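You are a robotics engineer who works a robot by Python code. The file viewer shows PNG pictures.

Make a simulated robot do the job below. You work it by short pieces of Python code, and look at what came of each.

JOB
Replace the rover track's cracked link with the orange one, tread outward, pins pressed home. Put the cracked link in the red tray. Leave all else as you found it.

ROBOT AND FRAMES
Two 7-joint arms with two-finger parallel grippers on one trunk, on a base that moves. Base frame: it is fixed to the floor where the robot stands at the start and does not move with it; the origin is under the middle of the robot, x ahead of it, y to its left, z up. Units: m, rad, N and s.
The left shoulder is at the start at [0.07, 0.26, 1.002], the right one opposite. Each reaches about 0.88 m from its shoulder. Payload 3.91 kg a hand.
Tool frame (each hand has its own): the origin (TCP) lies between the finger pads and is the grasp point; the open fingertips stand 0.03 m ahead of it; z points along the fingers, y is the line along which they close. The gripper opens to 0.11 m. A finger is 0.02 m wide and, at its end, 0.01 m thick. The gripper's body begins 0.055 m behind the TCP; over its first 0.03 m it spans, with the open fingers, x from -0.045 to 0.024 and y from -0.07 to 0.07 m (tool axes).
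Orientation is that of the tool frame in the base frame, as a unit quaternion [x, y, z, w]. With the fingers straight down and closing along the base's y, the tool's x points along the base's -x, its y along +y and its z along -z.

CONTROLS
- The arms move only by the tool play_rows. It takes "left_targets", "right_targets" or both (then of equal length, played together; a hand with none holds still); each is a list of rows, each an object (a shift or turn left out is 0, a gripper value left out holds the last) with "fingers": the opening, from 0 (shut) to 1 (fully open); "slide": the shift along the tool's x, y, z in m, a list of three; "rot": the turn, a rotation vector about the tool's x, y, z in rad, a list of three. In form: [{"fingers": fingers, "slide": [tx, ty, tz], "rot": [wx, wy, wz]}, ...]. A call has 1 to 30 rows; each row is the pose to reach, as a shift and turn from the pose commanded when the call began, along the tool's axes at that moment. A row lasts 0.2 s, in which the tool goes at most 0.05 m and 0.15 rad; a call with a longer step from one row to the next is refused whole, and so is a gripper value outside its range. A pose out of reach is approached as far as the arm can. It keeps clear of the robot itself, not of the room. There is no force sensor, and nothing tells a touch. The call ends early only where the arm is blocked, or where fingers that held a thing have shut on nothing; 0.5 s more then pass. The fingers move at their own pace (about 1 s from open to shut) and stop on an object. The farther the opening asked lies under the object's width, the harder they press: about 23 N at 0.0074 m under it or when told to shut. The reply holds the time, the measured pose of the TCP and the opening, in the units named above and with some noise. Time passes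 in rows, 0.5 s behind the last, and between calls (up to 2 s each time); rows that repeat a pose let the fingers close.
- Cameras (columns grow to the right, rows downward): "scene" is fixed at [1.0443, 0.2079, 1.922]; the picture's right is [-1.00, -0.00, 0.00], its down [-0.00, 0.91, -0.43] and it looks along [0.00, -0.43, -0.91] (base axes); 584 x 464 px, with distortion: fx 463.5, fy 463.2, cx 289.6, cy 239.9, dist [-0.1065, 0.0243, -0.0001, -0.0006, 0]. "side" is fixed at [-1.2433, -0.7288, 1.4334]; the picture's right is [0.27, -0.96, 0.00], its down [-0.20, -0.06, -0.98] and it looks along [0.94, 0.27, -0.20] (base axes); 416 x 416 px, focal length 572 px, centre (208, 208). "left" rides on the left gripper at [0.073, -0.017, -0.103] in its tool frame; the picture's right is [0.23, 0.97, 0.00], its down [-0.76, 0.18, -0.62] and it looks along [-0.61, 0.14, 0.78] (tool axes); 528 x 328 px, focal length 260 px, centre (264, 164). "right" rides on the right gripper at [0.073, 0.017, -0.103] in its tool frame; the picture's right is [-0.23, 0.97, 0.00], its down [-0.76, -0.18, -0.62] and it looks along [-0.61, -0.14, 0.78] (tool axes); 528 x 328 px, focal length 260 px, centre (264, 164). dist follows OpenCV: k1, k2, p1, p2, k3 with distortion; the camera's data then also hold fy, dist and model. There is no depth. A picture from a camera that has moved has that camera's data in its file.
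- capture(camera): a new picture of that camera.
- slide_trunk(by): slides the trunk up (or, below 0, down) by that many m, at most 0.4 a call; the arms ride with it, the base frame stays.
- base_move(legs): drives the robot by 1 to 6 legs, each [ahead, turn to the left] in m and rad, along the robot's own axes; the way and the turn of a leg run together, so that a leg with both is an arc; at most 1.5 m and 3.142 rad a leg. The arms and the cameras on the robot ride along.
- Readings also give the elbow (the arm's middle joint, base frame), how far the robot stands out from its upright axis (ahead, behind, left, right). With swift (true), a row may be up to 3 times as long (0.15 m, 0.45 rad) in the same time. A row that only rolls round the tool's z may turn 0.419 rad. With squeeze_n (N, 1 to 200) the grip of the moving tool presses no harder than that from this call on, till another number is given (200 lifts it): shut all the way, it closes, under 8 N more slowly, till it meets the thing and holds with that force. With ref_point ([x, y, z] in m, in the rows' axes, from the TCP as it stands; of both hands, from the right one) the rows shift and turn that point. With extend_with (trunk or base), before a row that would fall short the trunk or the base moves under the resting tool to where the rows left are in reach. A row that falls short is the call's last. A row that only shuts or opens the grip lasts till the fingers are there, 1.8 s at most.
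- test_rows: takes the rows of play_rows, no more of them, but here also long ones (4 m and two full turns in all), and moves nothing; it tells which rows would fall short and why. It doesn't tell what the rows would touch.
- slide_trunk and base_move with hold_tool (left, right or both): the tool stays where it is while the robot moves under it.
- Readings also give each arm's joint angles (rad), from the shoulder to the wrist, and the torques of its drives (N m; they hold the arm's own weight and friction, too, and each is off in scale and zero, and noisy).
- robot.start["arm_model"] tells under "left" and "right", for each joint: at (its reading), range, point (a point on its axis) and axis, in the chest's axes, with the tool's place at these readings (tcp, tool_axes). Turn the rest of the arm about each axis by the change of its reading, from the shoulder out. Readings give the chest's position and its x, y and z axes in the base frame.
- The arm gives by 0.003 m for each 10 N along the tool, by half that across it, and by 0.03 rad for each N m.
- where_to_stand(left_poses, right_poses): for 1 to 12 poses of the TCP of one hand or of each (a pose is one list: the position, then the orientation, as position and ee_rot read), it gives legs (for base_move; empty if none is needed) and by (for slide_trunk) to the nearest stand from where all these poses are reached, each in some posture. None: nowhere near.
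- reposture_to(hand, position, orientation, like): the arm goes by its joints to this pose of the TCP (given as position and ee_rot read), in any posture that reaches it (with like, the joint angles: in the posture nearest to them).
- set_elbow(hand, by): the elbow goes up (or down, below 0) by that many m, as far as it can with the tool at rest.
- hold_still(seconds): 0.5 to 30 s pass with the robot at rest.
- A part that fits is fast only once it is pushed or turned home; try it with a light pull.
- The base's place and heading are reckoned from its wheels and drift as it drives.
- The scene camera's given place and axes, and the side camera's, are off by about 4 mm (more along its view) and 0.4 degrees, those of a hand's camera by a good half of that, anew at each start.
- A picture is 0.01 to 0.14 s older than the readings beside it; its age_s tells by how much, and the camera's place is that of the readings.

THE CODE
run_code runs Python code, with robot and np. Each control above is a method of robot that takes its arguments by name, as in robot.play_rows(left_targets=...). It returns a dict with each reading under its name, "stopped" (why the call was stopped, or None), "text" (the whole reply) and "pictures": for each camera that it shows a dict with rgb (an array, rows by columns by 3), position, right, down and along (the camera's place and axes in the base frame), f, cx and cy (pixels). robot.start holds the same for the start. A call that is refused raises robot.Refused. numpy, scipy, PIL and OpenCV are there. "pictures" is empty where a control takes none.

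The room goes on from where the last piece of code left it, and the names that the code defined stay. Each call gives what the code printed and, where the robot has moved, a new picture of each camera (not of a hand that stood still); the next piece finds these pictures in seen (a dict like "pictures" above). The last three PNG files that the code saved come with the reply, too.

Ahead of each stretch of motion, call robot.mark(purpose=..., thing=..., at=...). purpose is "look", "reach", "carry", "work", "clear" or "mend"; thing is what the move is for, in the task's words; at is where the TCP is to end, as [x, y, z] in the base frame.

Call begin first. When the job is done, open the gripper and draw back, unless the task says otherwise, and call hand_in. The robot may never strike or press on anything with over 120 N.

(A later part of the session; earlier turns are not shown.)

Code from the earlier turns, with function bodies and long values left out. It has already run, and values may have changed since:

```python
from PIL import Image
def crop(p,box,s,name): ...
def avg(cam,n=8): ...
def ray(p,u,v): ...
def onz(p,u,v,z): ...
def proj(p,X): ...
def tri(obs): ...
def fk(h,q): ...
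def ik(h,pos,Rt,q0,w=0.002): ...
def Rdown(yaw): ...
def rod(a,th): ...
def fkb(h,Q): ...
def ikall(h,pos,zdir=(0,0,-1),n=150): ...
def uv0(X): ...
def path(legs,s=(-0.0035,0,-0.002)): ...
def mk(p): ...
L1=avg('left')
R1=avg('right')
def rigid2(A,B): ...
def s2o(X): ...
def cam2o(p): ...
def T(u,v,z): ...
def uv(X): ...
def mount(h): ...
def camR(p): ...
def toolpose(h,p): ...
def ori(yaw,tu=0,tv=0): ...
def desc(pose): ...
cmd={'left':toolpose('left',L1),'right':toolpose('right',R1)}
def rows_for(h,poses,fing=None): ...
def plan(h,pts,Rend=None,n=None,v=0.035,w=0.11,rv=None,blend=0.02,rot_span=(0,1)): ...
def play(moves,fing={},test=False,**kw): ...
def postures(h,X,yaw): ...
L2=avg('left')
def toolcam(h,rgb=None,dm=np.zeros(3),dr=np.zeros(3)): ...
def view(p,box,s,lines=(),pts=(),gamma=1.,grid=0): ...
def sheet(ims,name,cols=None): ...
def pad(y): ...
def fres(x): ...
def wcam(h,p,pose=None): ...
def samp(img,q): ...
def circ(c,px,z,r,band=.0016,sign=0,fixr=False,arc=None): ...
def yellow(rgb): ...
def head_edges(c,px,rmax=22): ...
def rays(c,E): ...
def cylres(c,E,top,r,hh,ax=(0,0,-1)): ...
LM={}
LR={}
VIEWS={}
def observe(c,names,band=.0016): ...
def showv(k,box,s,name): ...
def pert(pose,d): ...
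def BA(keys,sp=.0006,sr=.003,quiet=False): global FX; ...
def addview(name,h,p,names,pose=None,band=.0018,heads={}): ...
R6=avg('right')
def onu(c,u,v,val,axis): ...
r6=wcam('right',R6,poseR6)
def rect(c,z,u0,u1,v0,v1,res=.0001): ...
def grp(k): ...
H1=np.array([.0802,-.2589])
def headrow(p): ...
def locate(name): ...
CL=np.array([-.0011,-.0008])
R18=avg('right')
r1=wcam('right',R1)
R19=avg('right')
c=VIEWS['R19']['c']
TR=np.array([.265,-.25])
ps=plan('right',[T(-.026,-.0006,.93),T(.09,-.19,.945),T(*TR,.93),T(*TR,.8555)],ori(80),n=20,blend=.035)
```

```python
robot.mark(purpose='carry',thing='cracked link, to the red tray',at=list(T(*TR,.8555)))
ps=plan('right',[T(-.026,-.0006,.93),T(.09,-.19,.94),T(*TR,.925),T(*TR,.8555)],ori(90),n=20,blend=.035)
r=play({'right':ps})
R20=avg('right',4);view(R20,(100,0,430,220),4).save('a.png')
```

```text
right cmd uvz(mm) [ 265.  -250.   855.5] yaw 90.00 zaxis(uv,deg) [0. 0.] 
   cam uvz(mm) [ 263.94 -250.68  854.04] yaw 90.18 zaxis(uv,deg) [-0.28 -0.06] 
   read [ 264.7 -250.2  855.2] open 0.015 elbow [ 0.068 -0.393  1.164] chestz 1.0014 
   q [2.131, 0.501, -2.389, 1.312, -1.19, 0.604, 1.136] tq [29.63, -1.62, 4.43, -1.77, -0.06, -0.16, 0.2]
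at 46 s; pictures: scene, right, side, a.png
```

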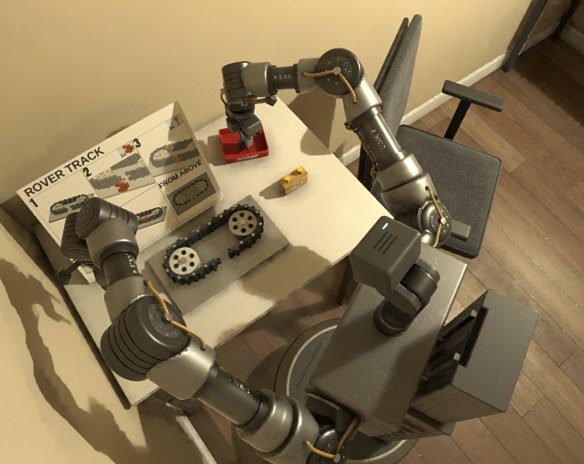

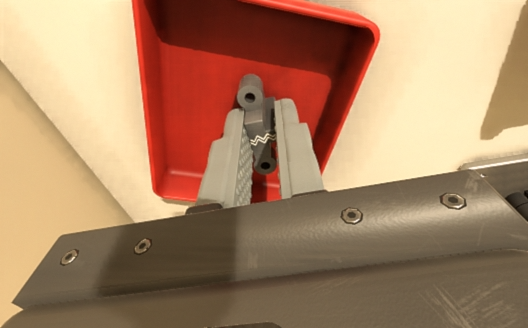

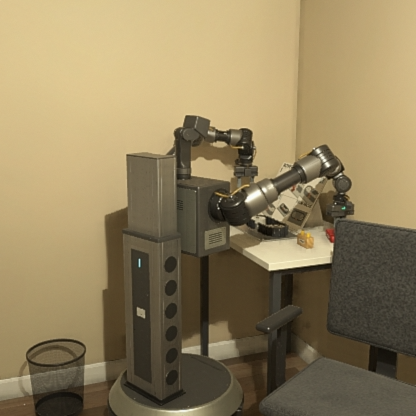

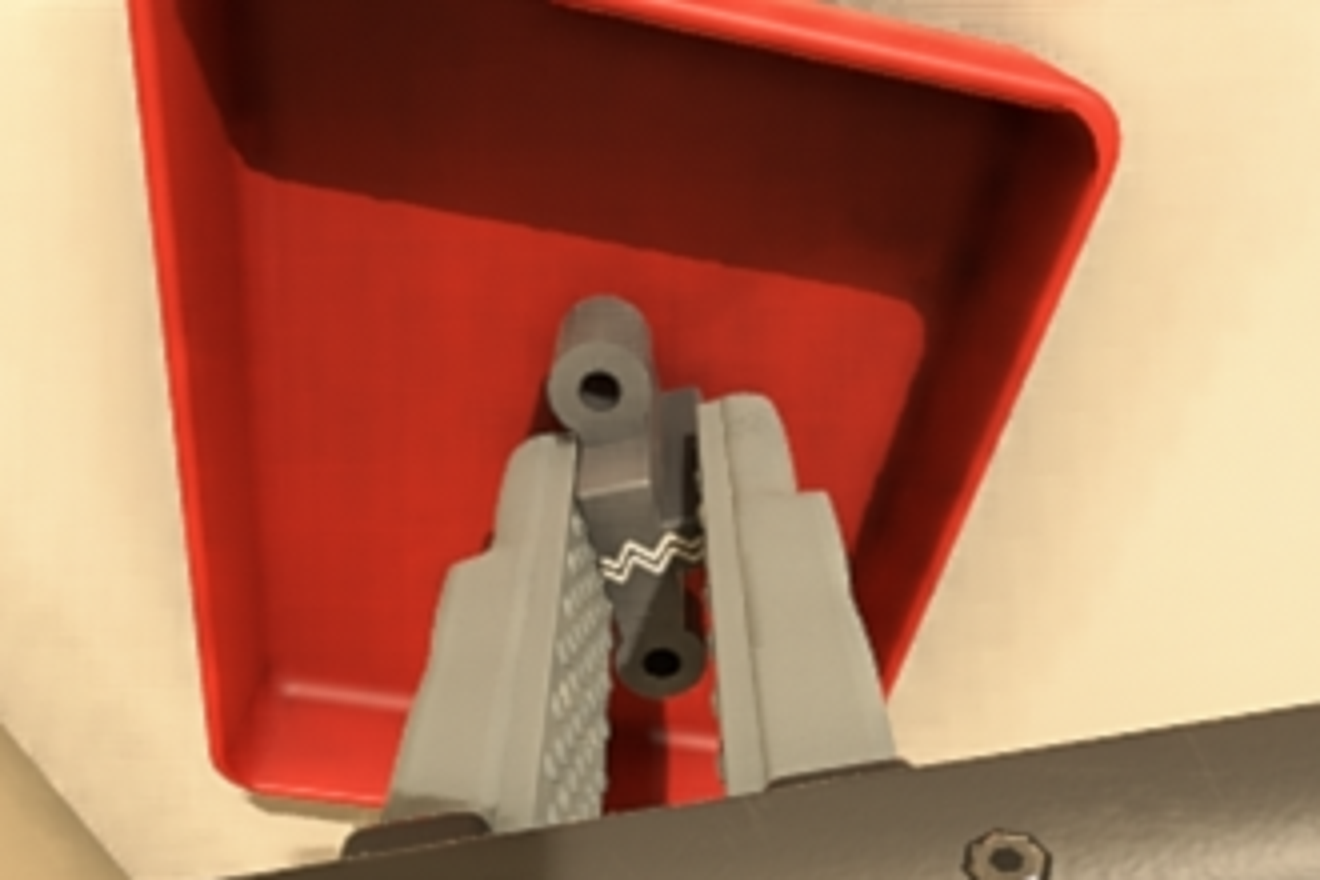

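```python
robot.mark(purpose='clear',thing='cracked link',at=list(T(*H1,.908)))
ps=plan('right',[T(*TR,.912),T(H1[0]+.03,H1[1],.915),T(*H1,.908)],n=10,blend=.025)
r=play({'right':[cmd['right']]+ps},{'right':.28})
R21=avg('right');poseR21=cmd['right']
poseL2=cmd['left'];l2=wcam('left',L2,poseL2)
a=circ(l2,(130+676/5,440/5),.8416,.0026,sign=1)[1];b=circ(l2,(130+731/5,214/5),.830,.0026,sign=1)[1];print(a,b,np.linalg.norm((a-b)[:2]))
d=(b-a)[:2];d/=np.linalg.norm(d);OG=(a+b)[:2]/2+.0029*np.array([d[1],-d[0]]);yo=-90-np.degrees(np.arctan2(d[0],d[1]));print(OG,yo)
robot.mark(purpose='reach',thing='orange link',at=list(T(*OG,.85)))
r=play({'left':plan('left',[T(*OG,.885)],ori(yo),n=5)},{'left':np.linspace(.42,.3,5)})
L3=avg('left');poseL3=cmd['left'];l3=wcam('left',L3,poseL3)
view(L3,(150,0,400,230),5).save('a.png')
```

```text
right cmd uvz(mm) [  80.2 -258.9  908. ] yaw 90.00 zaxis(uv,deg) [0. 0.] 
   cam uvz(mm) [  80.42 -258.41  908.02] yaw 90.17 zaxis(uv,deg) [-0.11 -0.04] 
   read [  78.5 -258.2  908.5] open 0.0309 elbow [ 0.016 -0.494  1.211] chestz 1.0009 
   q [2.386, 0.731, -2.121, 2.136, -1.288, 0.508, 1.726] tq [20.19, -3.84, 4.4, -1.8, -0.09, 0.0, 0.15]
[0.054  0.2198 0.8416] [0.0616 0.2551 0.83  ] 0.0361719250309408
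[0.0606 0.2368] -102.17451213617863
left cmd uvz(mm) [ 60.63 236.85 885.  ] yaw -102.17 zaxis(uv,deg) [ 0. -0.] 
   cam uvz(mm) [ 61.77 237.46 886.22] yaw -102.21 zaxis(uv,deg) [-0.31  0.14] 
   read [ 62.2 235.9 885.8] open 0.0329 elbow [-0.187  0.261  1.186] chestz 1.0012 
   q [2.121, 0.119, -2.26, 1.243, -1.169, 0.71, 0.447] tq [34.77, 1.35, 4.34, -3.84, 0.24, -0.06, 0.01]
at 50 s; pictures: scene, right, left, side, a.png
```

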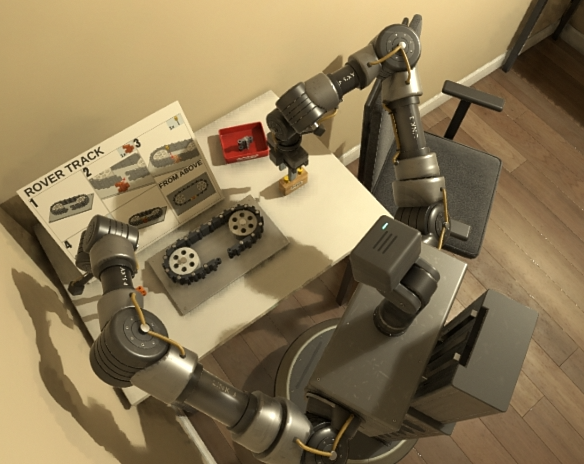

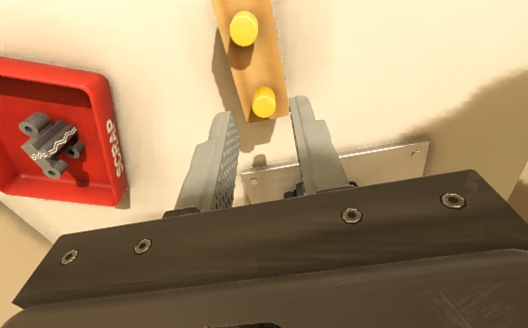

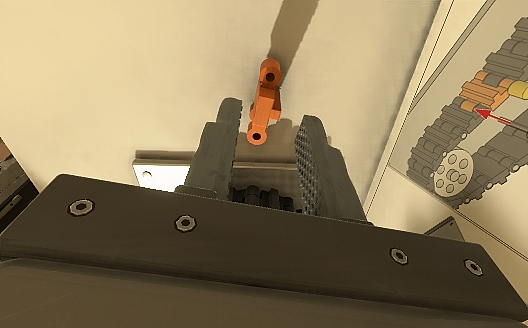

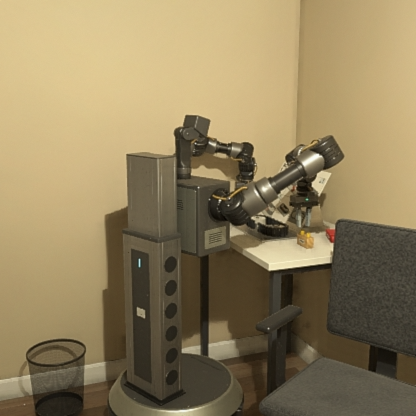

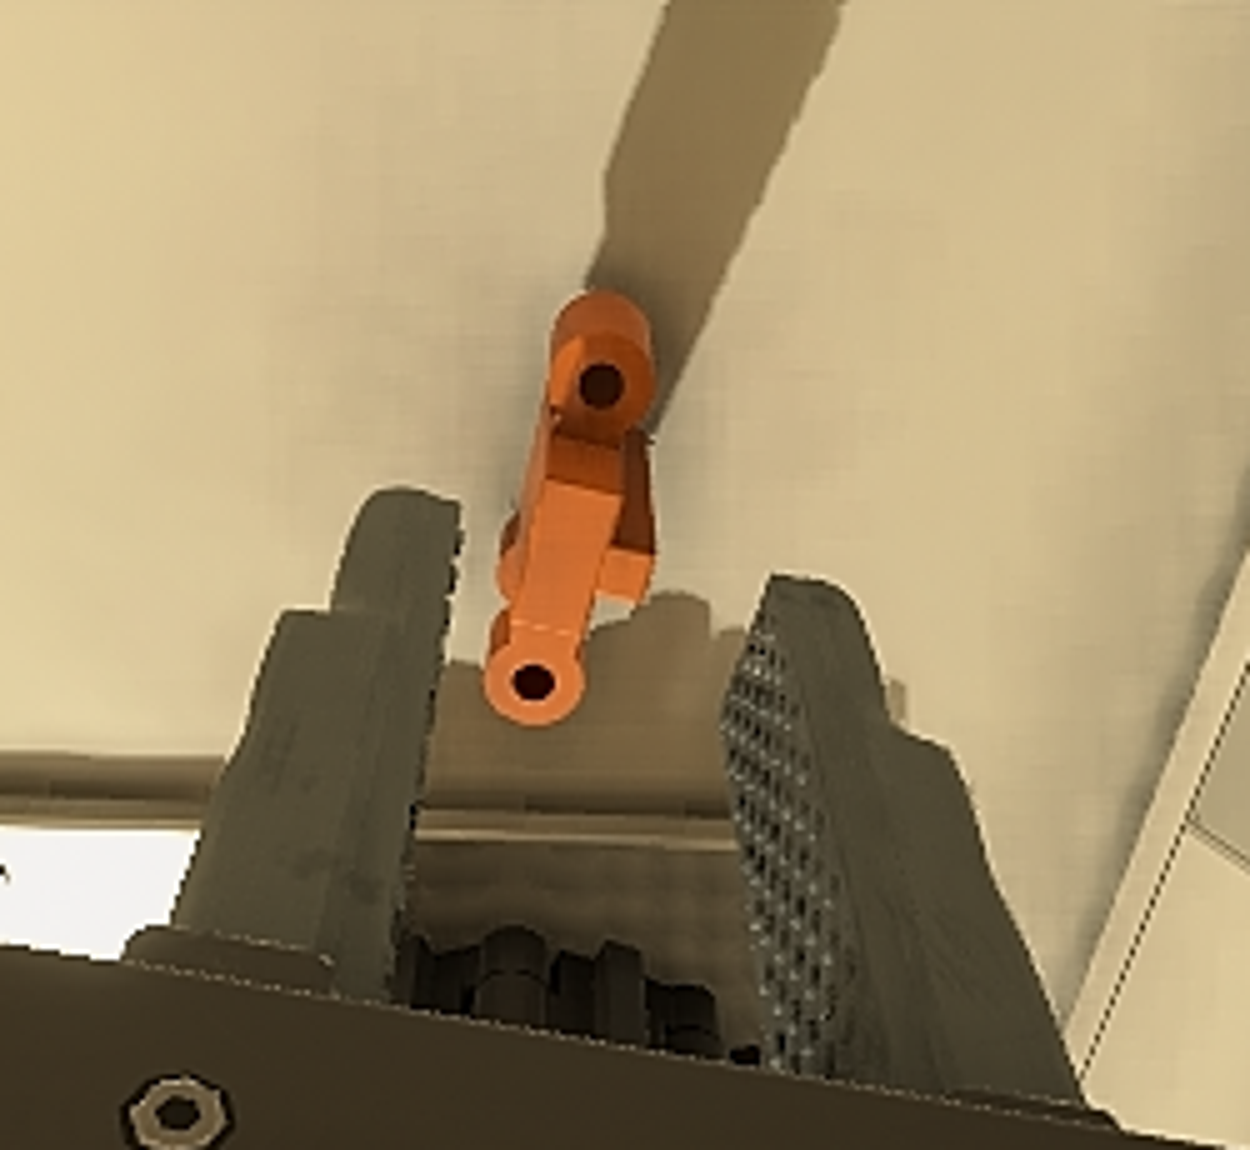

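```python
pa2=circ(l2,(130+676/5,440/5),.8416,.0026,sign=1)[0];pb2=circ(l2,(130+731/5,214/5),.830,.0026,sign=1)[0]
pa3,a,_,_=circ(l3,(150+533/5,682/5),.8416,.0026,sign=1);pb3,b,_,_=circ(l3,(150+601/5,384/5),.830,.0026,sign=1)
print(a,b,np.linalg.norm((a-b)[:2]))
print(tri([(l2,*pa2),(l3,*pa3)]),tri([(l2,*pb2),(l3,*pb3)]))
print(tri([(l2,*pa2),(l3,*pa3),(wcam('left',L1),200+670/7,20+317/7)]))
d=(b-a)[:2];d/=np.linalg.norm(d);OG=(a+b)[:2]/2+.0029*np.array([d[1],-d[0]]);yo=-90-np.degrees(np.arctan2(d[0],d[1]));print(OG,yo)
# tie the left camera to the track map through the left wheel
LM['le']=LM['lb']+LM['ld']-LM['lc'];LR['le']=.0067
addview('L2','left',L2,['lb','lc','ld','le','rivLL'][2:],pose=poseL2,band=.0025)
print({k:np.round(LM[k]*1e3,2) for k in ('ld','le','rivLL')})
Image.fromarray(rect(l3,.8416,.03,.09,.2,.28)).save('a.png')
```

```text
[0.0531 0.2192 0.8416] [0.0608 0.2543 0.83  ] 0.0358978376148502
(array([0.0536, 0.2212, 0.8448]), [array([-0.4151, -0.105 ]), array([0.5758, 0.1286])]) (array([0.0609, 0.257 , 0.8379]), [array([-0.3867, -0.0977]), array([0.5528, 0.1246])])
(array([0.0535, 0.2178, 0.8385]), [array([-0.5896,  0.6952]), array([ 0.7428, -0.7459]), array([0.089 , 0.1099])])
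[0.0598 0.2361] -102.36863725354505
   ld [239.62 183.6 ] [ 29.39 104.24 842.73] r 6.82 e 0.15
   le [273.78 185.02] [ 69.2  103.96 842.73] r 6.76 e 0.10
   rivLL [215.69 194.03] [  1.98  93.23 850.14] r 4.03 e 0.16
{'ld': array([ 30.35, 101.09, 842.73]), 'le': array([ 70.19, 100.65, 842.73]), 'rivLL': array([  3.11,  90.02, 850.14])}
at 50 s; pictures: a.png
```

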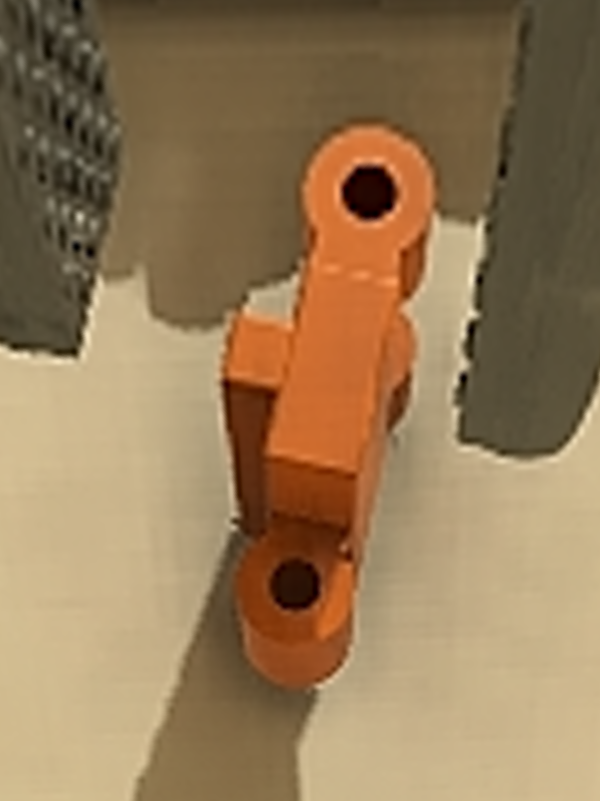

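```python
OG=OG+np.array([0,-.0004])
ps=plan('left',[T(*OG,.8505)],ori(yo),n=4)
r=play({'left':ps+[ps[-1]]},{'left':[.29,.27,.25,.22,0]})
L4=avg('left');poseL4=cmd['left'];l4=wcam('left',L4,poseL4)
view(L4,(170,30,370,220),6).save('a.png')
```

```text
left cmd uvz(mm) [ 59.79 235.72 850.5 ] yaw -102.37 zaxis(uv,deg) [ 0. -0.] 
   cam uvz(mm) [ 60.45 236.27 850.86] yaw -102.21 zaxis(uv,deg) [-0.14 -0.05] 
   read [ 61.4 233.9 850.4] open 0.0146 elbow [-0.181  0.272  1.165] chestz 1.0012 
   q [2.063, 0.141, -2.238, 1.285, -1.138, 0.628, 0.489] tq [35.15, 0.47, 4.95, -3.73, 0.17, -0.02, -0.04]
at 52 s; pictures: scene, left, side, a.png
```

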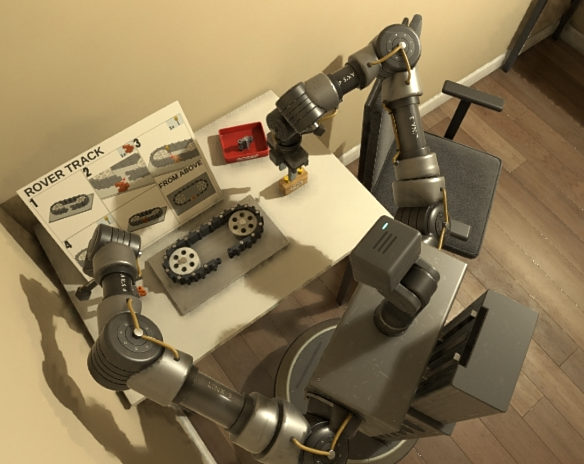

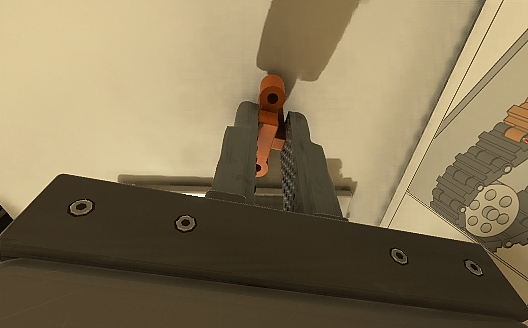

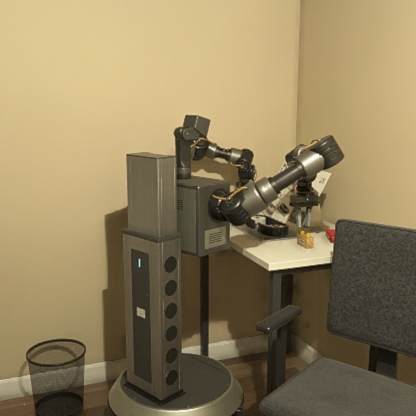

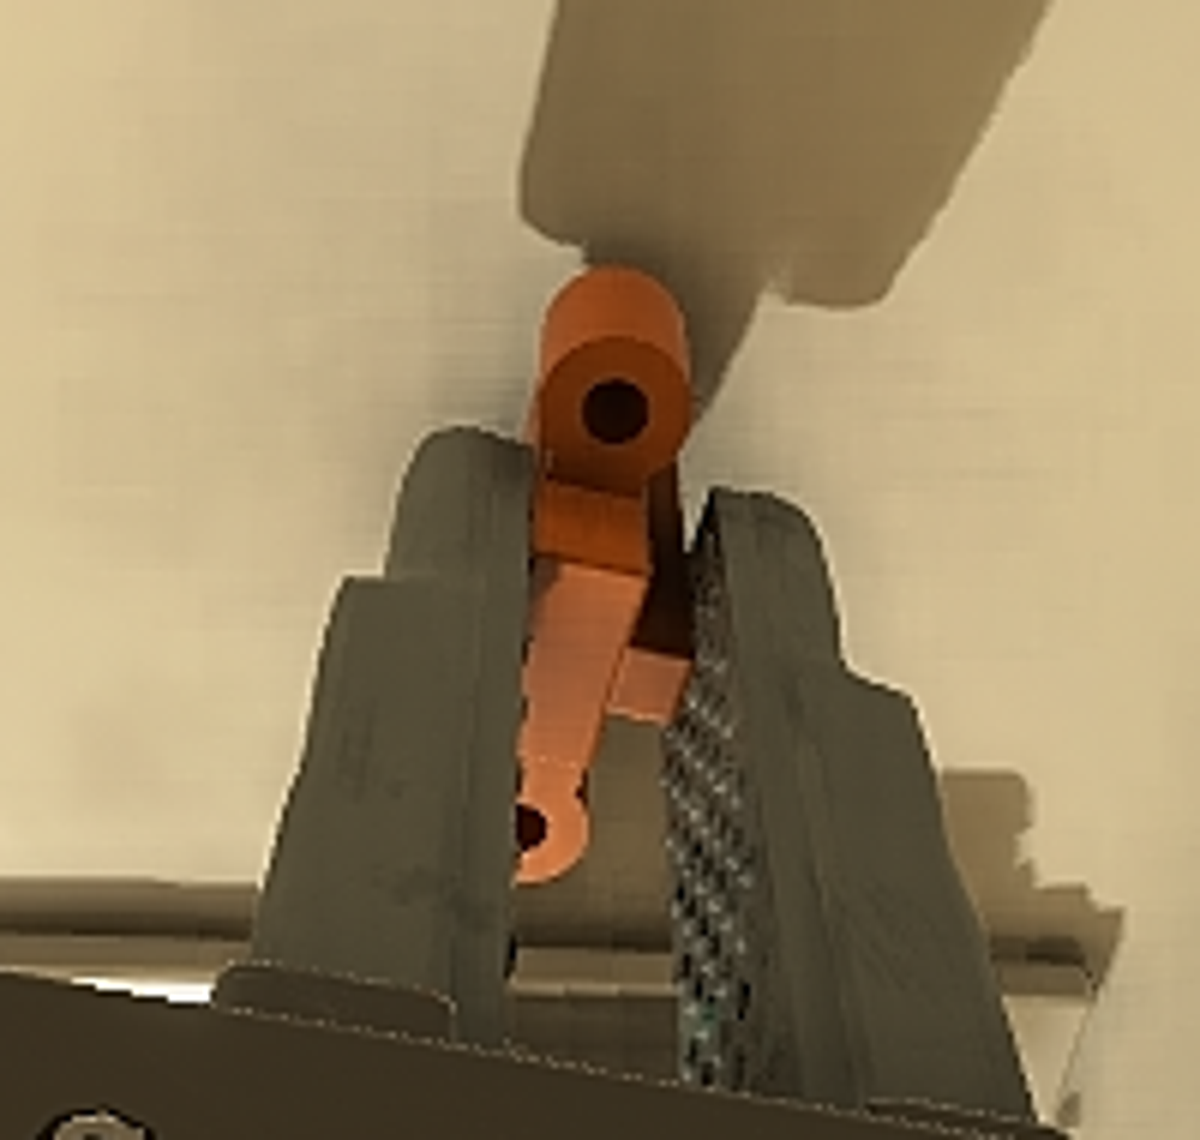

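```python
YL=89.43
ps=plan('left',[T(OG[0]-.003,OG[1],.93),T(-.03,0,.93),T(-.03,0,.88)],rv=np.array([0,0,np.radians(YL-360-yo)]),n=28,blend=.035,rot_span=(.05,.88))
t=play({'left':ps},test=True);print(t)
if 'every row' in t:
    robot.mark(purpose='carry',thing='orange link, to the gap in the track',at=list(T(-.0008,0,.8585)))
    r=play({'left':ps})
    L5=avg('left');poseL5=cmd['left'];l5=wcam('left',L5,poseL5)
    view(l5,(40,0,380,230),4,pts=list(LM.values())).save('a.png')
```

```text
every row is in reach
left cmd uvz(mm) [-30.  -0. 880.] yaw 89.43 zaxis(uv,deg) [-0.  0.] 
   cam uvz(mm) [-29.19  -1.02 879.65] yaw 89.43 zaxis(uv,deg) [-0.3  -0.03] 
   read [-29.5  -2.  879.5] open 0.0146 elbow [-0.205  0.144  1.259] chestz 1.0011 
   q [2.375, -0.136, -2.162, 1.801, -0.7, 0.634, -1.59] tq [24.79, 5.43, 3.65, -4.39, 0.19, -0.02, -0.03]
at 58 s; pictures: scene, left, side, a.png
```

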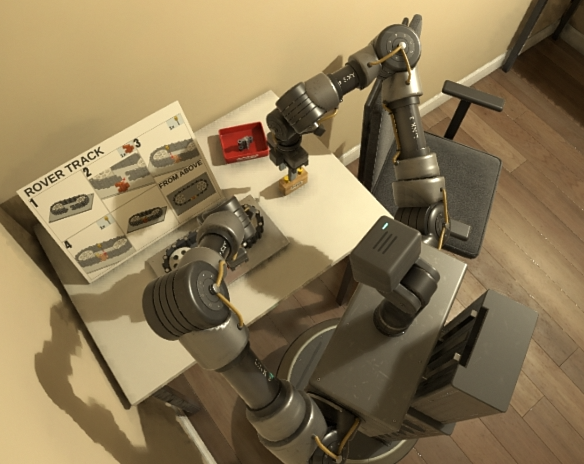

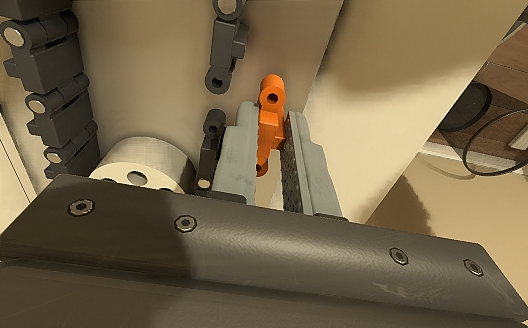

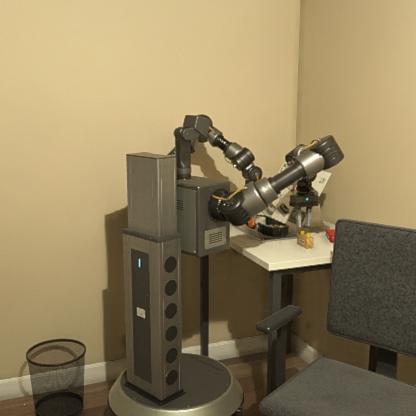

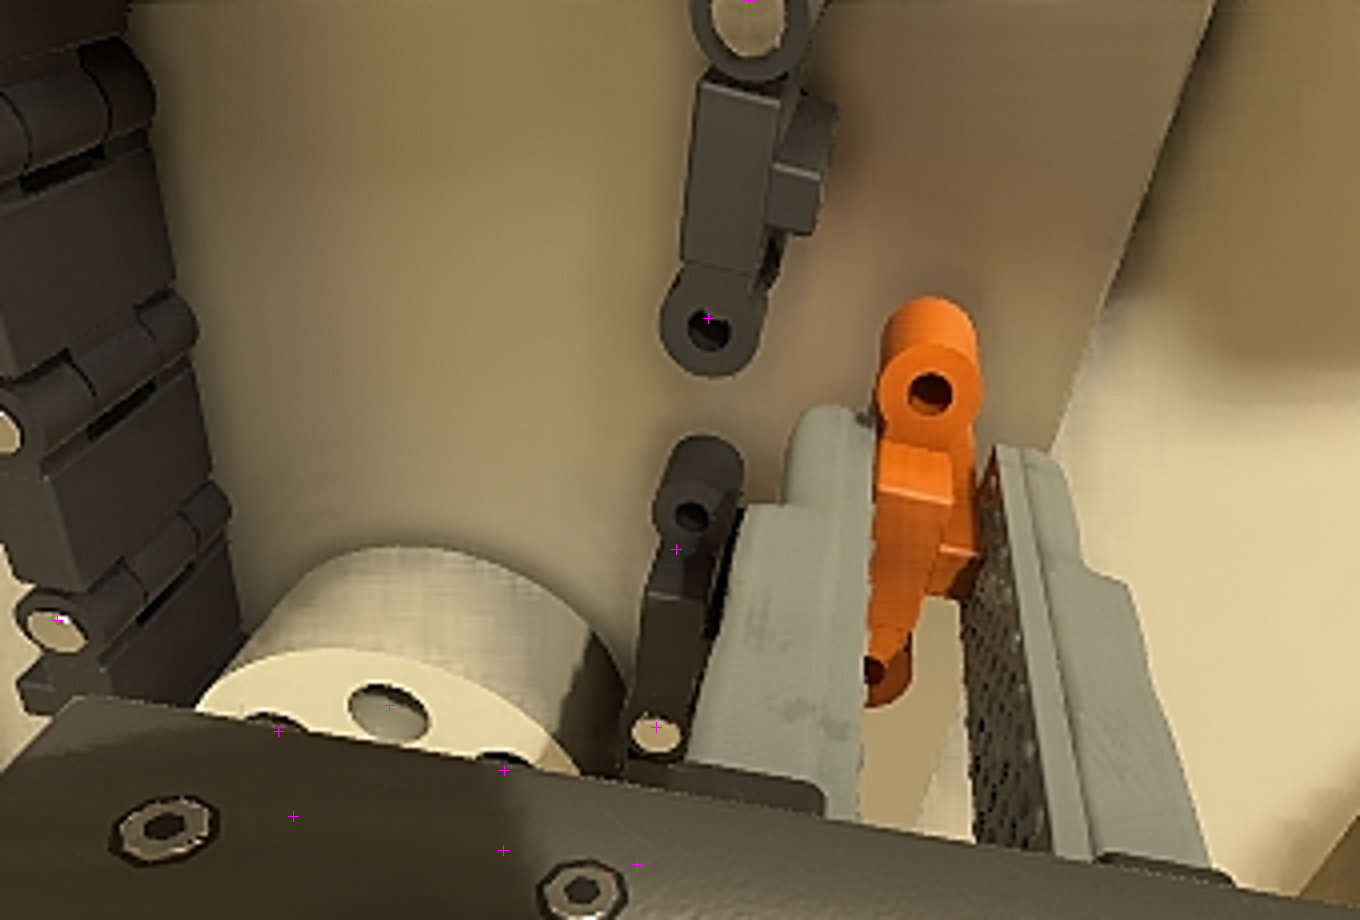

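```python
def track(name,h,p,names,pose=None,d0=np.zeros(6)):
    pose=pose or cmd[h];c=wcam(h,p,pert(pose,np.array(d0)))
    for it in range(2):
        o={k:circ(c,proj(c,LM[k]),LM[k][2],LR[k],band=.0018 if it==0 else .001,sign=1 if k[0] in 'wlh' else -1)[0] for k in names}
        VIEWS[name]=dict(h=h,p=p,pose=pose,o=o)
        if it==0:
            import io,contextlib
            with contextlib.redirect_stdout(io.StringIO()): c=locate(name)
        else: c=locate(name)
    return c
c=track('L5','left',L5,['b3','b4','b5','hR','rivR','rivL','la'],d0=[0,-.0015,0,0,0,0])
for z in (.837,.8383,.84): print('left neighbour hole',circ(c,(40+691/4,516/4),z,.0026,sign=1)[1:])
def linkfit(c,top,pm,pt,arc):
    a=circ(c,pm,top-.0113,.0026,sign=1,band=.001);b=circ(c,pt,top,.0026,sign=1,arc=arc,fixr=arc is not None,band=.001)
    b2=circ(c,b[0],top,.0063,arc=(85,215),fixr=True,band=.001)
    a2=circ(c,proj(c,a[1]-[0,0,.017]),top-.0283,.0063,arc=(200,340),fixr=True,band=.0012)
    print('top %.4f'%top,'mid',np.round(a[1][:2]*1e3,2),'r %.2f'%(a[2]*1e3),'midbottom',np.round(a2[1][:2]*1e3,2),'twin',np.round(b[1][:2]*1e3,2),np.round(b2[1][:2]*1e3,2),'d %.2f %.2f'%((b[1]-a[1])[1]*1e3,(b2[1]-a2[1])[1]*1e3))
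    return a[1],b[1]
cr=dict(VIEWS['R18']['c']);cr['rgb']=R20['rgb']
linkfit(cr,.8496,(250,97.8),(265.5,165.7),None)
for dz in (.007,.009,.011):
    linkfit(c,uv(VIEWS['L5']['true'][0])[2]-dz,(272.5,98.5),(257.6,168),(100,250))
c4=dict(c);c4['rgb']=L4['rgb']
linkfit(c4,uv(VIEWS['L5']['true'][0])[2]-.009,(272.5,98.5),(257.6,168),(100,250))
zt=uv(VIEWS['L5']['true'][0])[2]-.009
sheet([Image.fromarray(rect(cr,.8496,-.018,.022,-.04,.04)),Image.fromarray(rect(c4,zt,-.047,-.007,-.04,.04)),Image.fromarray(rect(c,.8496,-.018,.022,-.076,.004))],'a.png')
```

```text
L5 d mm [ 0.42 -1.38 -0.51] deg [ 0.1   0.37 -0.02] {'b3': 0.13, 'b4': 0.16, 'b5': 0.15, 'hR': 0.11, 'rivR': 0.17, 'rivL': 0.09, 'la': 0.11}
  true uvz(mm) [-29.58  -1.38 879.49] yaw 89.41 zaxis(uv,deg) [-0.37  0.1 ]
left neighbour hole (array([0.0023, 0.0179, 0.837 ]), np.float64(0.0027315071045732023), np.float64(0.06422930035618639))
left neighbour hole (array([0.0022, 0.0171, 0.8383]), np.float64(0.0027059875534093804), np.float64(0.06820815169669095))
left neighbour hole (array([0.002, 0.016, 0.84 ]), np.float64(0.0026732274349253187), np.float64(0.06014441519389558))
top 0.8496 mid [  1.87 -18.24] r 2.68 midbottom [  1.83 -18.26] twin [ 2.71 17.66] [ 2.52 17.45] d 35.89 35.70
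top 0.8725 mid [-26.41 -21.18] r 2.76 midbottom [-26.73 -20.87] twin [-26.04  14.15] [-26.04  14.26] d 35.33 35.12
top 0.8705 mid [-26.67 -20.31] r 2.80 midbottom [-26.96 -20.22] twin [-26.38  15.75] [-26.44  15.95] d 36.06 36.18
top 0.8685 mid [-26.94 -19.45] r 2.85 midbottom [-27.19 -19.57] twin [-26.73  17.36] [-26.84  17.62] d 36.81 37.19
top 0.8705 mid [-26.67 -20.35] r 2.79 midbottom [-26.95 -20.18] twin [-26.39  15.78] [-26.48  16.05] d 36.14 36.22
at 58 s; pictures: a.png
```

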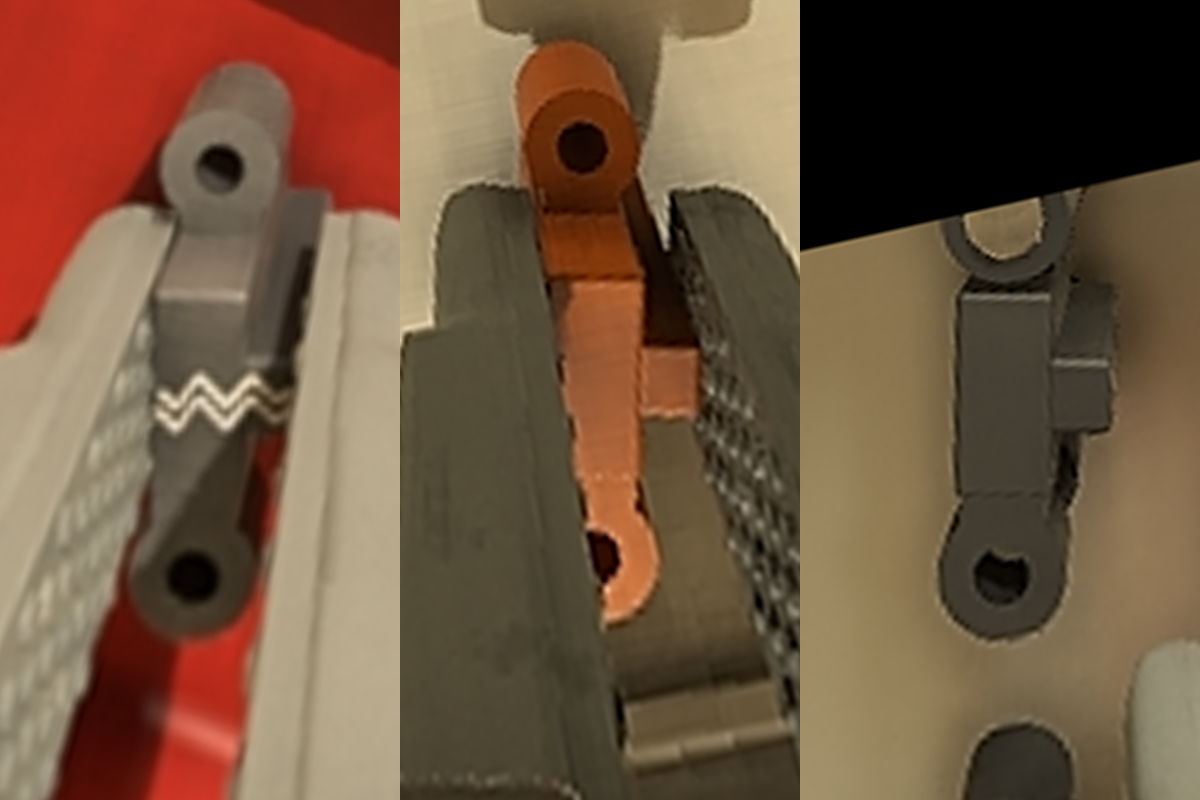

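```python
OL=ori(YL,-.08,-.5)
r=play({'left':plan('left',[T(-.0185,.0017,.8593)],OL,n=4)})
L6=avg('left');c=track('L6','left',L6,['b3','b4','b5','hR','rivR'],d0=VIEWS['L5']['d'])
linkfit(c,uv(VIEWS['L6']['true'][0])[2]-.009,(272.5,98.5),(257.6,168),(100,250))
view(c,(0,0,340,230),4,pts=list(VIEWS['L6']['o'].values())).save('a.png')
```

```text
left cmd uvz(mm) [-18.5   1.7 859.3] yaw 89.43 zaxis(uv,deg) [ 0.5  -0.08] 
   cam uvz(mm) [-18.4    0.06 859.65] yaw 89.43 zaxis(uv,deg) [0.41 0.13] 
   read [-18.5   0.4 859.1] open 0.0146 elbow [-0.193  0.145  1.242] chestz 1.0011 
   q [2.33, -0.157, -2.189, 1.775, -0.695, 0.588, -1.602] tq [25.84, 5.74, 3.92, -3.9, 0.04, -0.05, 0.0]
L6 d mm [ 0.47 -1.56 -0.9 ] deg [ 0.06  0.19 -0.11] {'b3': 0.07, 'b4': 0.55, 'b5': 1.04, 'hR': 0.08, 'rivR': 0.37}
  true uvz(mm) [-18.03   0.14 858.4 ] yaw 89.32 zaxis(uv,deg) [ 0.31 -0.02]
top 0.8494 mid [-14.93 -18.79] r 2.80 midbottom [-15.05 -18.72] twin [-14.71  17.26] [-14.74  17.42] d 36.05 36.14
at 59 s; pictures: scene, left, side, a.png
```

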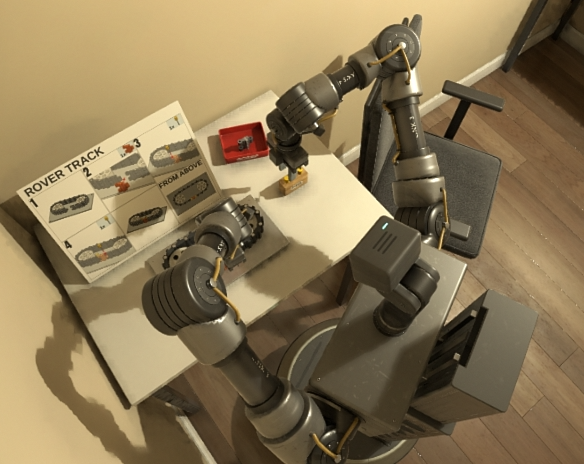

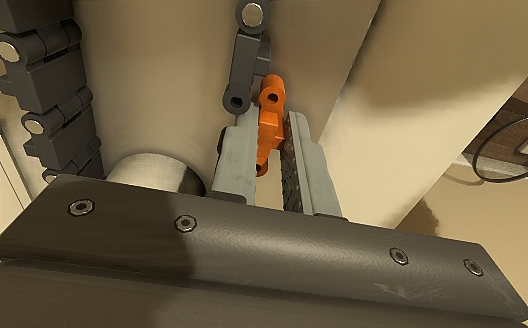

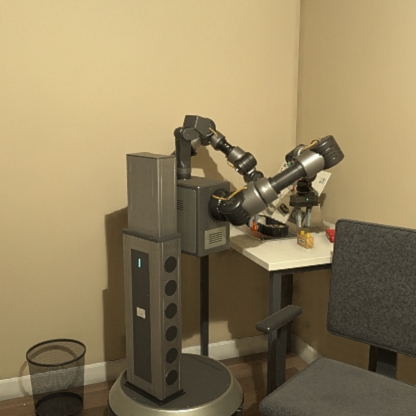

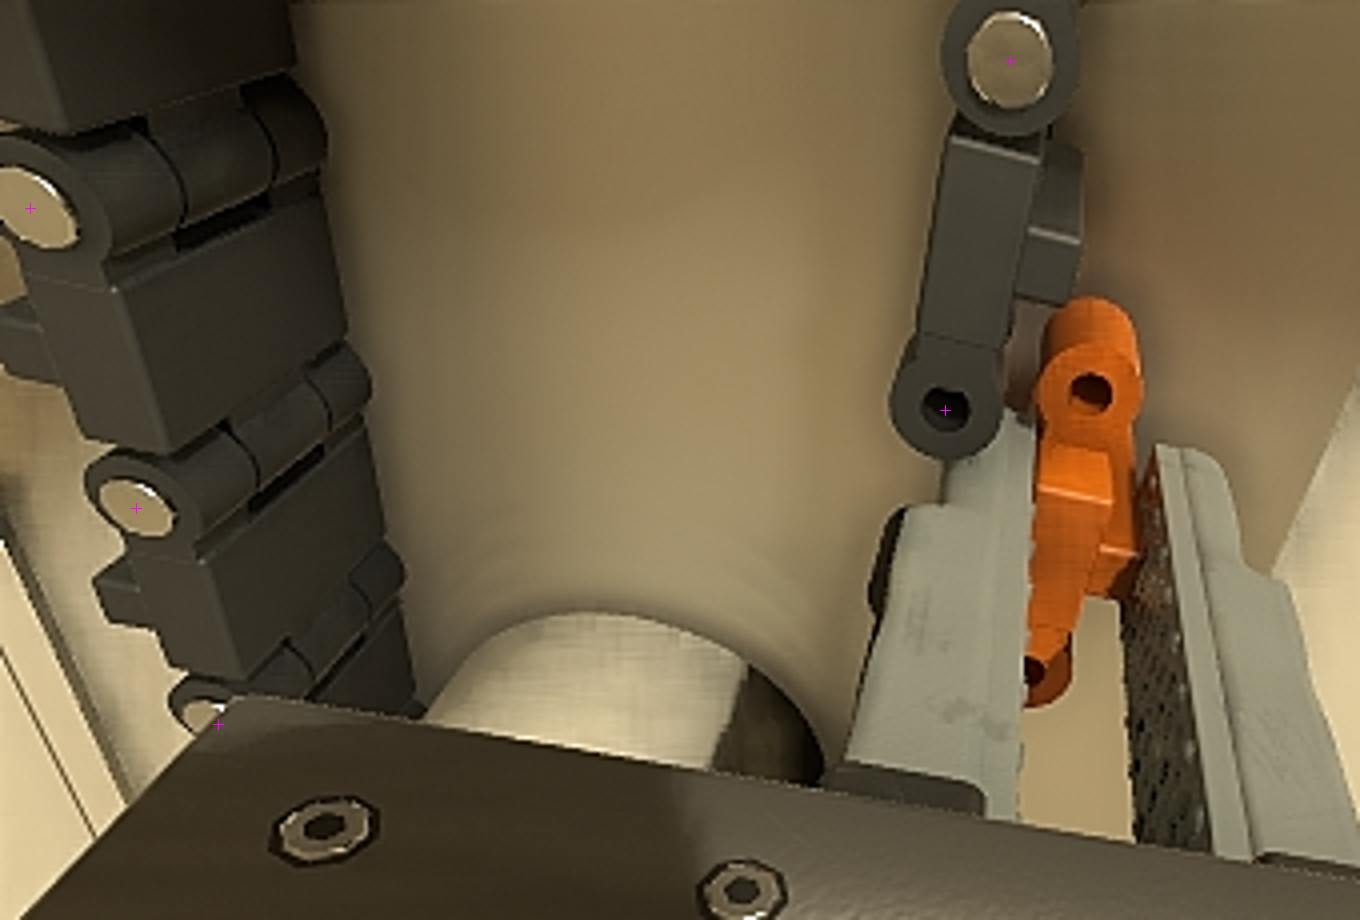

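```python
c=track('L6','left',L6,['b3','b4','hR','rivR'],d0=VIEWS['L5']['d'])
linkfit(c,uv(VIEWS['L6']['true'][0])[2]-.009,(272.5,98.5),(257.6,168),(100,250))
robot.mark(purpose='work',thing='orange link, into the gap',at=list(T(-.0015,.002,.8593)))
r=play({'left':[(T(u,.0018,.8594),OL) for u in (-.016,-.0135,-.011,-.0085,-.006)]})
L7=avg('left');c=track('L7','left',L7,['b3','b4','hR','rivR'],d0=VIEWS['L6']['d'])
print(circ(c,(257.6,168),uv(VIEWS['L7']['true'][0])[2]-.009,.0026,sign=1,arc=(100,250),fixr=True,band=.001))
view(c,(0,0,340,230),4,pts=list(VIEWS['L7']['o'].values())).save('a.png')
```

```text
L6 d mm [ 0.42 -1.67 -0.73] deg [-0.02  0.27 -0.01] {'b3': 0.21, 'b4': 0.25, 'hR': 0.1, 'rivR': 0.2}
  true uvz(mm) [-18.08   0.03 858.57] yaw 89.42 zaxis(uv,deg) [ 0.23 -0.1 ]
top 0.8496 mid [-14.98 -18.91] r 2.80 midbottom [-15.12 -18.87] twin [-14.79  17.13] [-14.83  17.27] d 36.03 36.14
left cmd uvz(mm) [ -6.    1.8 859.4] yaw 89.43 zaxis(uv,deg) [ 0.5  -0.08] 
   cam uvz(mm) [ -3.81   1.55 858.73] yaw 89.37 zaxis(uv,deg) [0.42 0.19] 
   read [ -3.6   0.8 858.3] open 0.0146 elbow [-0.184  0.145  1.231] chestz 1.0014 
   q [2.295, -0.161, -2.171, 1.71, -0.752, 0.607, -1.656] tq [27.55, 5.19, 4.25, -4.11, 0.13, -0.08, -0.08]
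L7 d mm [ 1.7  -0.74 -0.83] deg [ 0.04  0.31 -0.  ] {'b3': 0.16, 'b4': 0.05, 'hR': 0.13, 'rivR': 0.38}
  true uvz(mm) [ -4.3    1.06 858.57] yaw 89.43 zaxis(uv,deg) [ 0.19 -0.04]
(array([256.4929, 168.0391]), array([-0.001 ,  0.0182,  0.8496]), np.float64(0.0026), np.float64(0.06616456935916709))
at 61 s; pictures: scene, left, side, a.png
```

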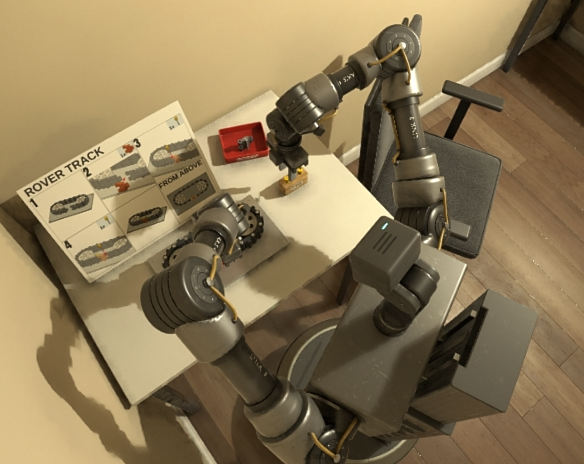

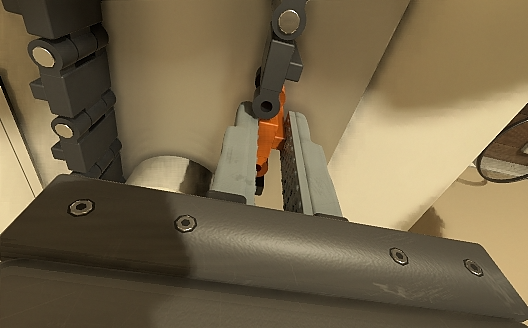

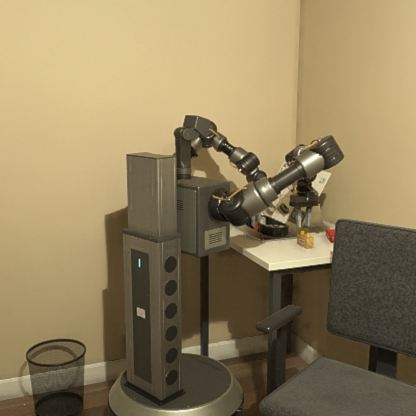

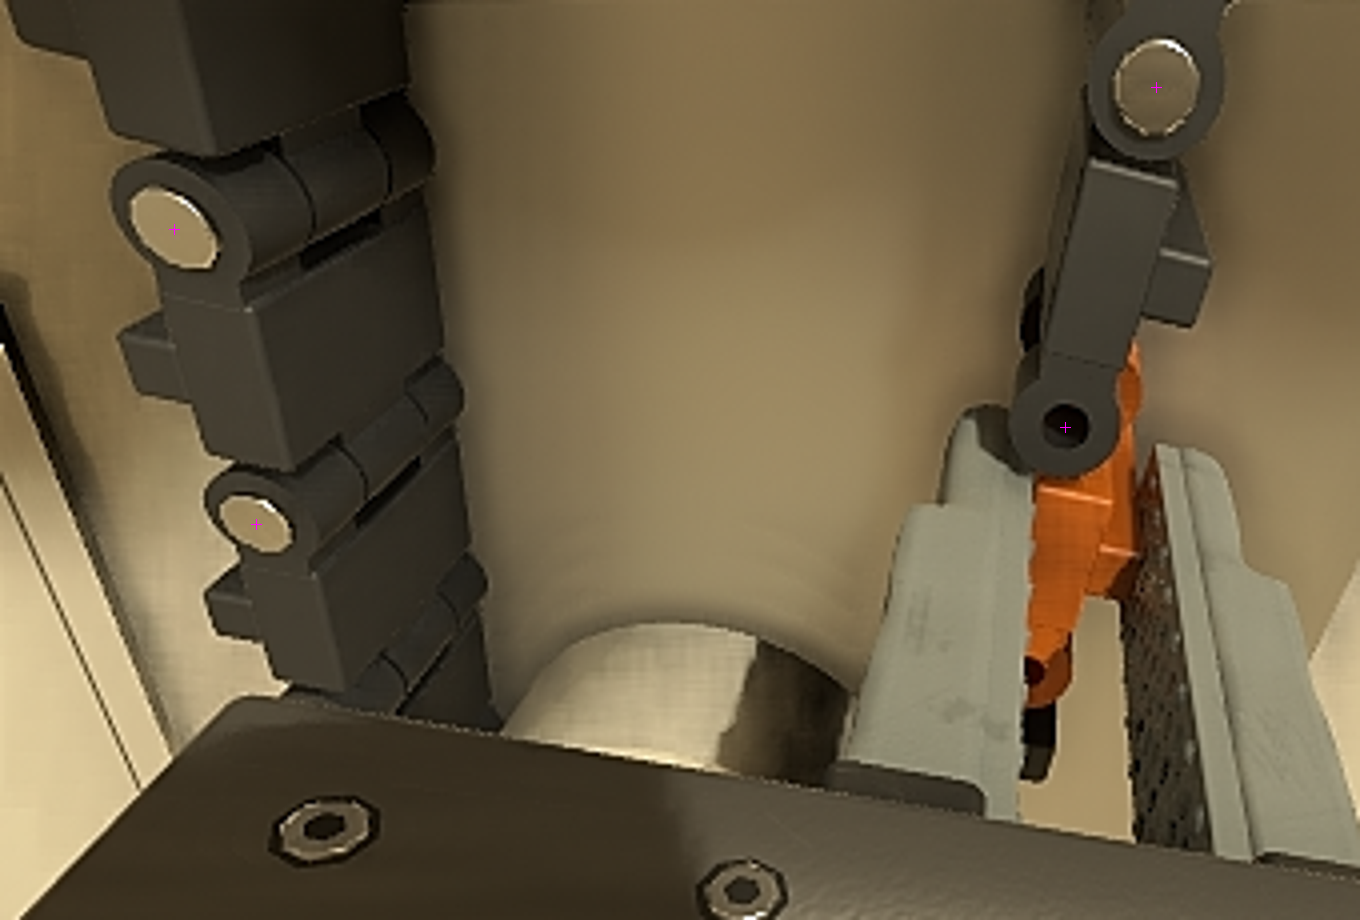

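```python
r=play({'left':[(T(u,v,.8594),OL) for u,v in ((-.0045,.0016),(-.0034,.00145),(-.00265,.0014))]})
def lstate(name):
    p=avg('left');c=track(name,'left',p,['b3','b4','hR','rivR'],d0=VIEWS['L7']['d'])
    c5=dict(c);c5['rgb']=L6['rgb'];z=uv(VIEWS[name]['true'][0])[2]-.009
    linkfit(c5,z,(272.5,98.5),(257.6,168),(100,250))
    print('now twin',circ(c,(257.6,168),z,.0026,sign=1,arc=(100,250),fixr=True,band=.001)[:2])
    sheet([Image.fromarray((255*(rect(c,.8496,-.018,.022,-.066,.03)/255.)**.7).astype(np.uint8)),view(c,(220,0,330,200),5,gamma=.7)],'a.png');return c
c=lstate('L8')
```

```text
left cmd uvz(mm) [ -2.65   1.4  859.4 ] yaw 89.43 zaxis(uv,deg) [ 0.5  -0.08] 
   cam uvz(mm) [ -1.56   0.75 859.97] yaw 89.42 zaxis(uv,deg) [0.45 0.08] 
   read [ -1.5   1.5 858.3] open 0.0146 elbow [-0.183  0.146  1.233] chestz 1.0014 
   q [2.293, -0.166, -2.176, 1.696, -0.754, 0.613, -1.665] tq [26.61, 5.29, 3.96, -4.06, 0.14, -0.06, -0.03]
L8 d mm [ 1.53 -0.29 -0.29] deg [0.05 0.33 0.01] {'b3': 0.17, 'b4': 0.02, 'hR': 0.13, 'rivR': 0.41}
  true uvz(mm) [ -1.12   1.11 859.11] yaw 89.44 zaxis(uv,deg) [ 0.17 -0.03]
top 0.8501 mid [  1.97 -17.81] r 2.80 midbottom [  1.81 -17.75] twin [ 2.15 18.23] [ 2.11 18.39] d 36.05 36.14
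now twin (array([256.4874, 168.0087]), array([0.0022, 0.0182, 0.8501]))
at 62 s; pictures: scene, side, a.png
```

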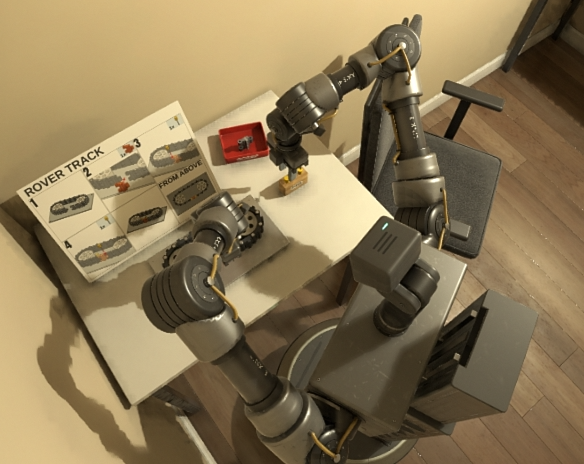

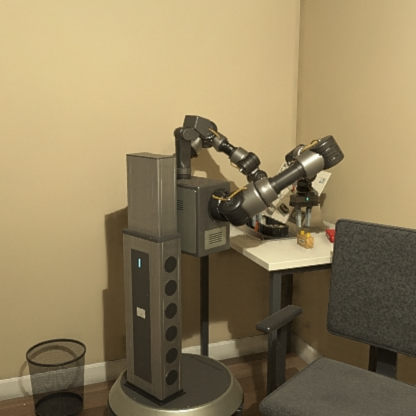

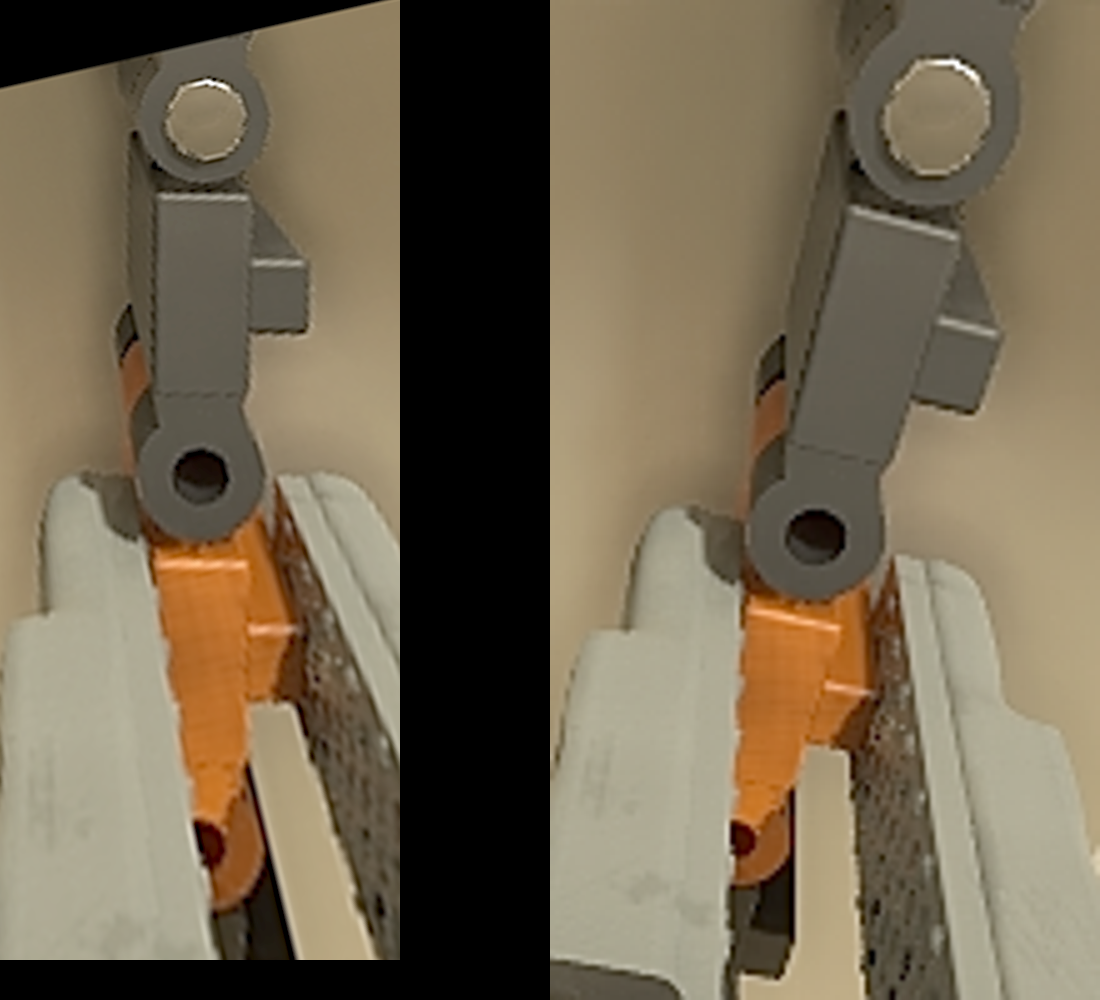

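```python
r=play({'left':[(T(-.0025,.00085,.8585),OL)]})
c=lstate('L9')
```

```text
left cmd uvz(mm) [ -2.5    0.85 858.5 ] yaw 89.43 zaxis(uv,deg) [ 0.5  -0.08] 
   cam uvz(mm) [ -1.1    0.73 859.93] yaw 89.51 zaxis(uv,deg) [0.52 0.21] 
   read [ -2.4   1.2 858.8] open 0.0146 elbow [-0.184  0.146  1.232] chestz 1.0014 
   q [2.293, -0.166, -2.175, 1.698, -0.754, 0.611, -1.662] tq [25.91, 5.07, 3.81, -4.2, 0.17, 0.03, -0.08]
L9 d mm [ 1.   -0.6   0.15] deg [0.08 0.23 0.01] {'b3': 0.21, 'b4': 0.06, 'hR': 0.12, 'rivR': 0.4}
  true uvz(mm) [ -1.5    0.25 858.65] yaw 89.44 zaxis(uv,deg) [0.27 0.  ]
top 0.8497 mid [  1.63 -18.66] r 2.80 midbottom [  1.5 -18.6] twin [ 1.78 17.39] [ 1.75 17.55] d 36.05 36.14
now twin (array([256.4859, 168.0091]), array([0.0018, 0.0174, 0.8497]))
at 62 s; pictures: scene, side, a.png
```

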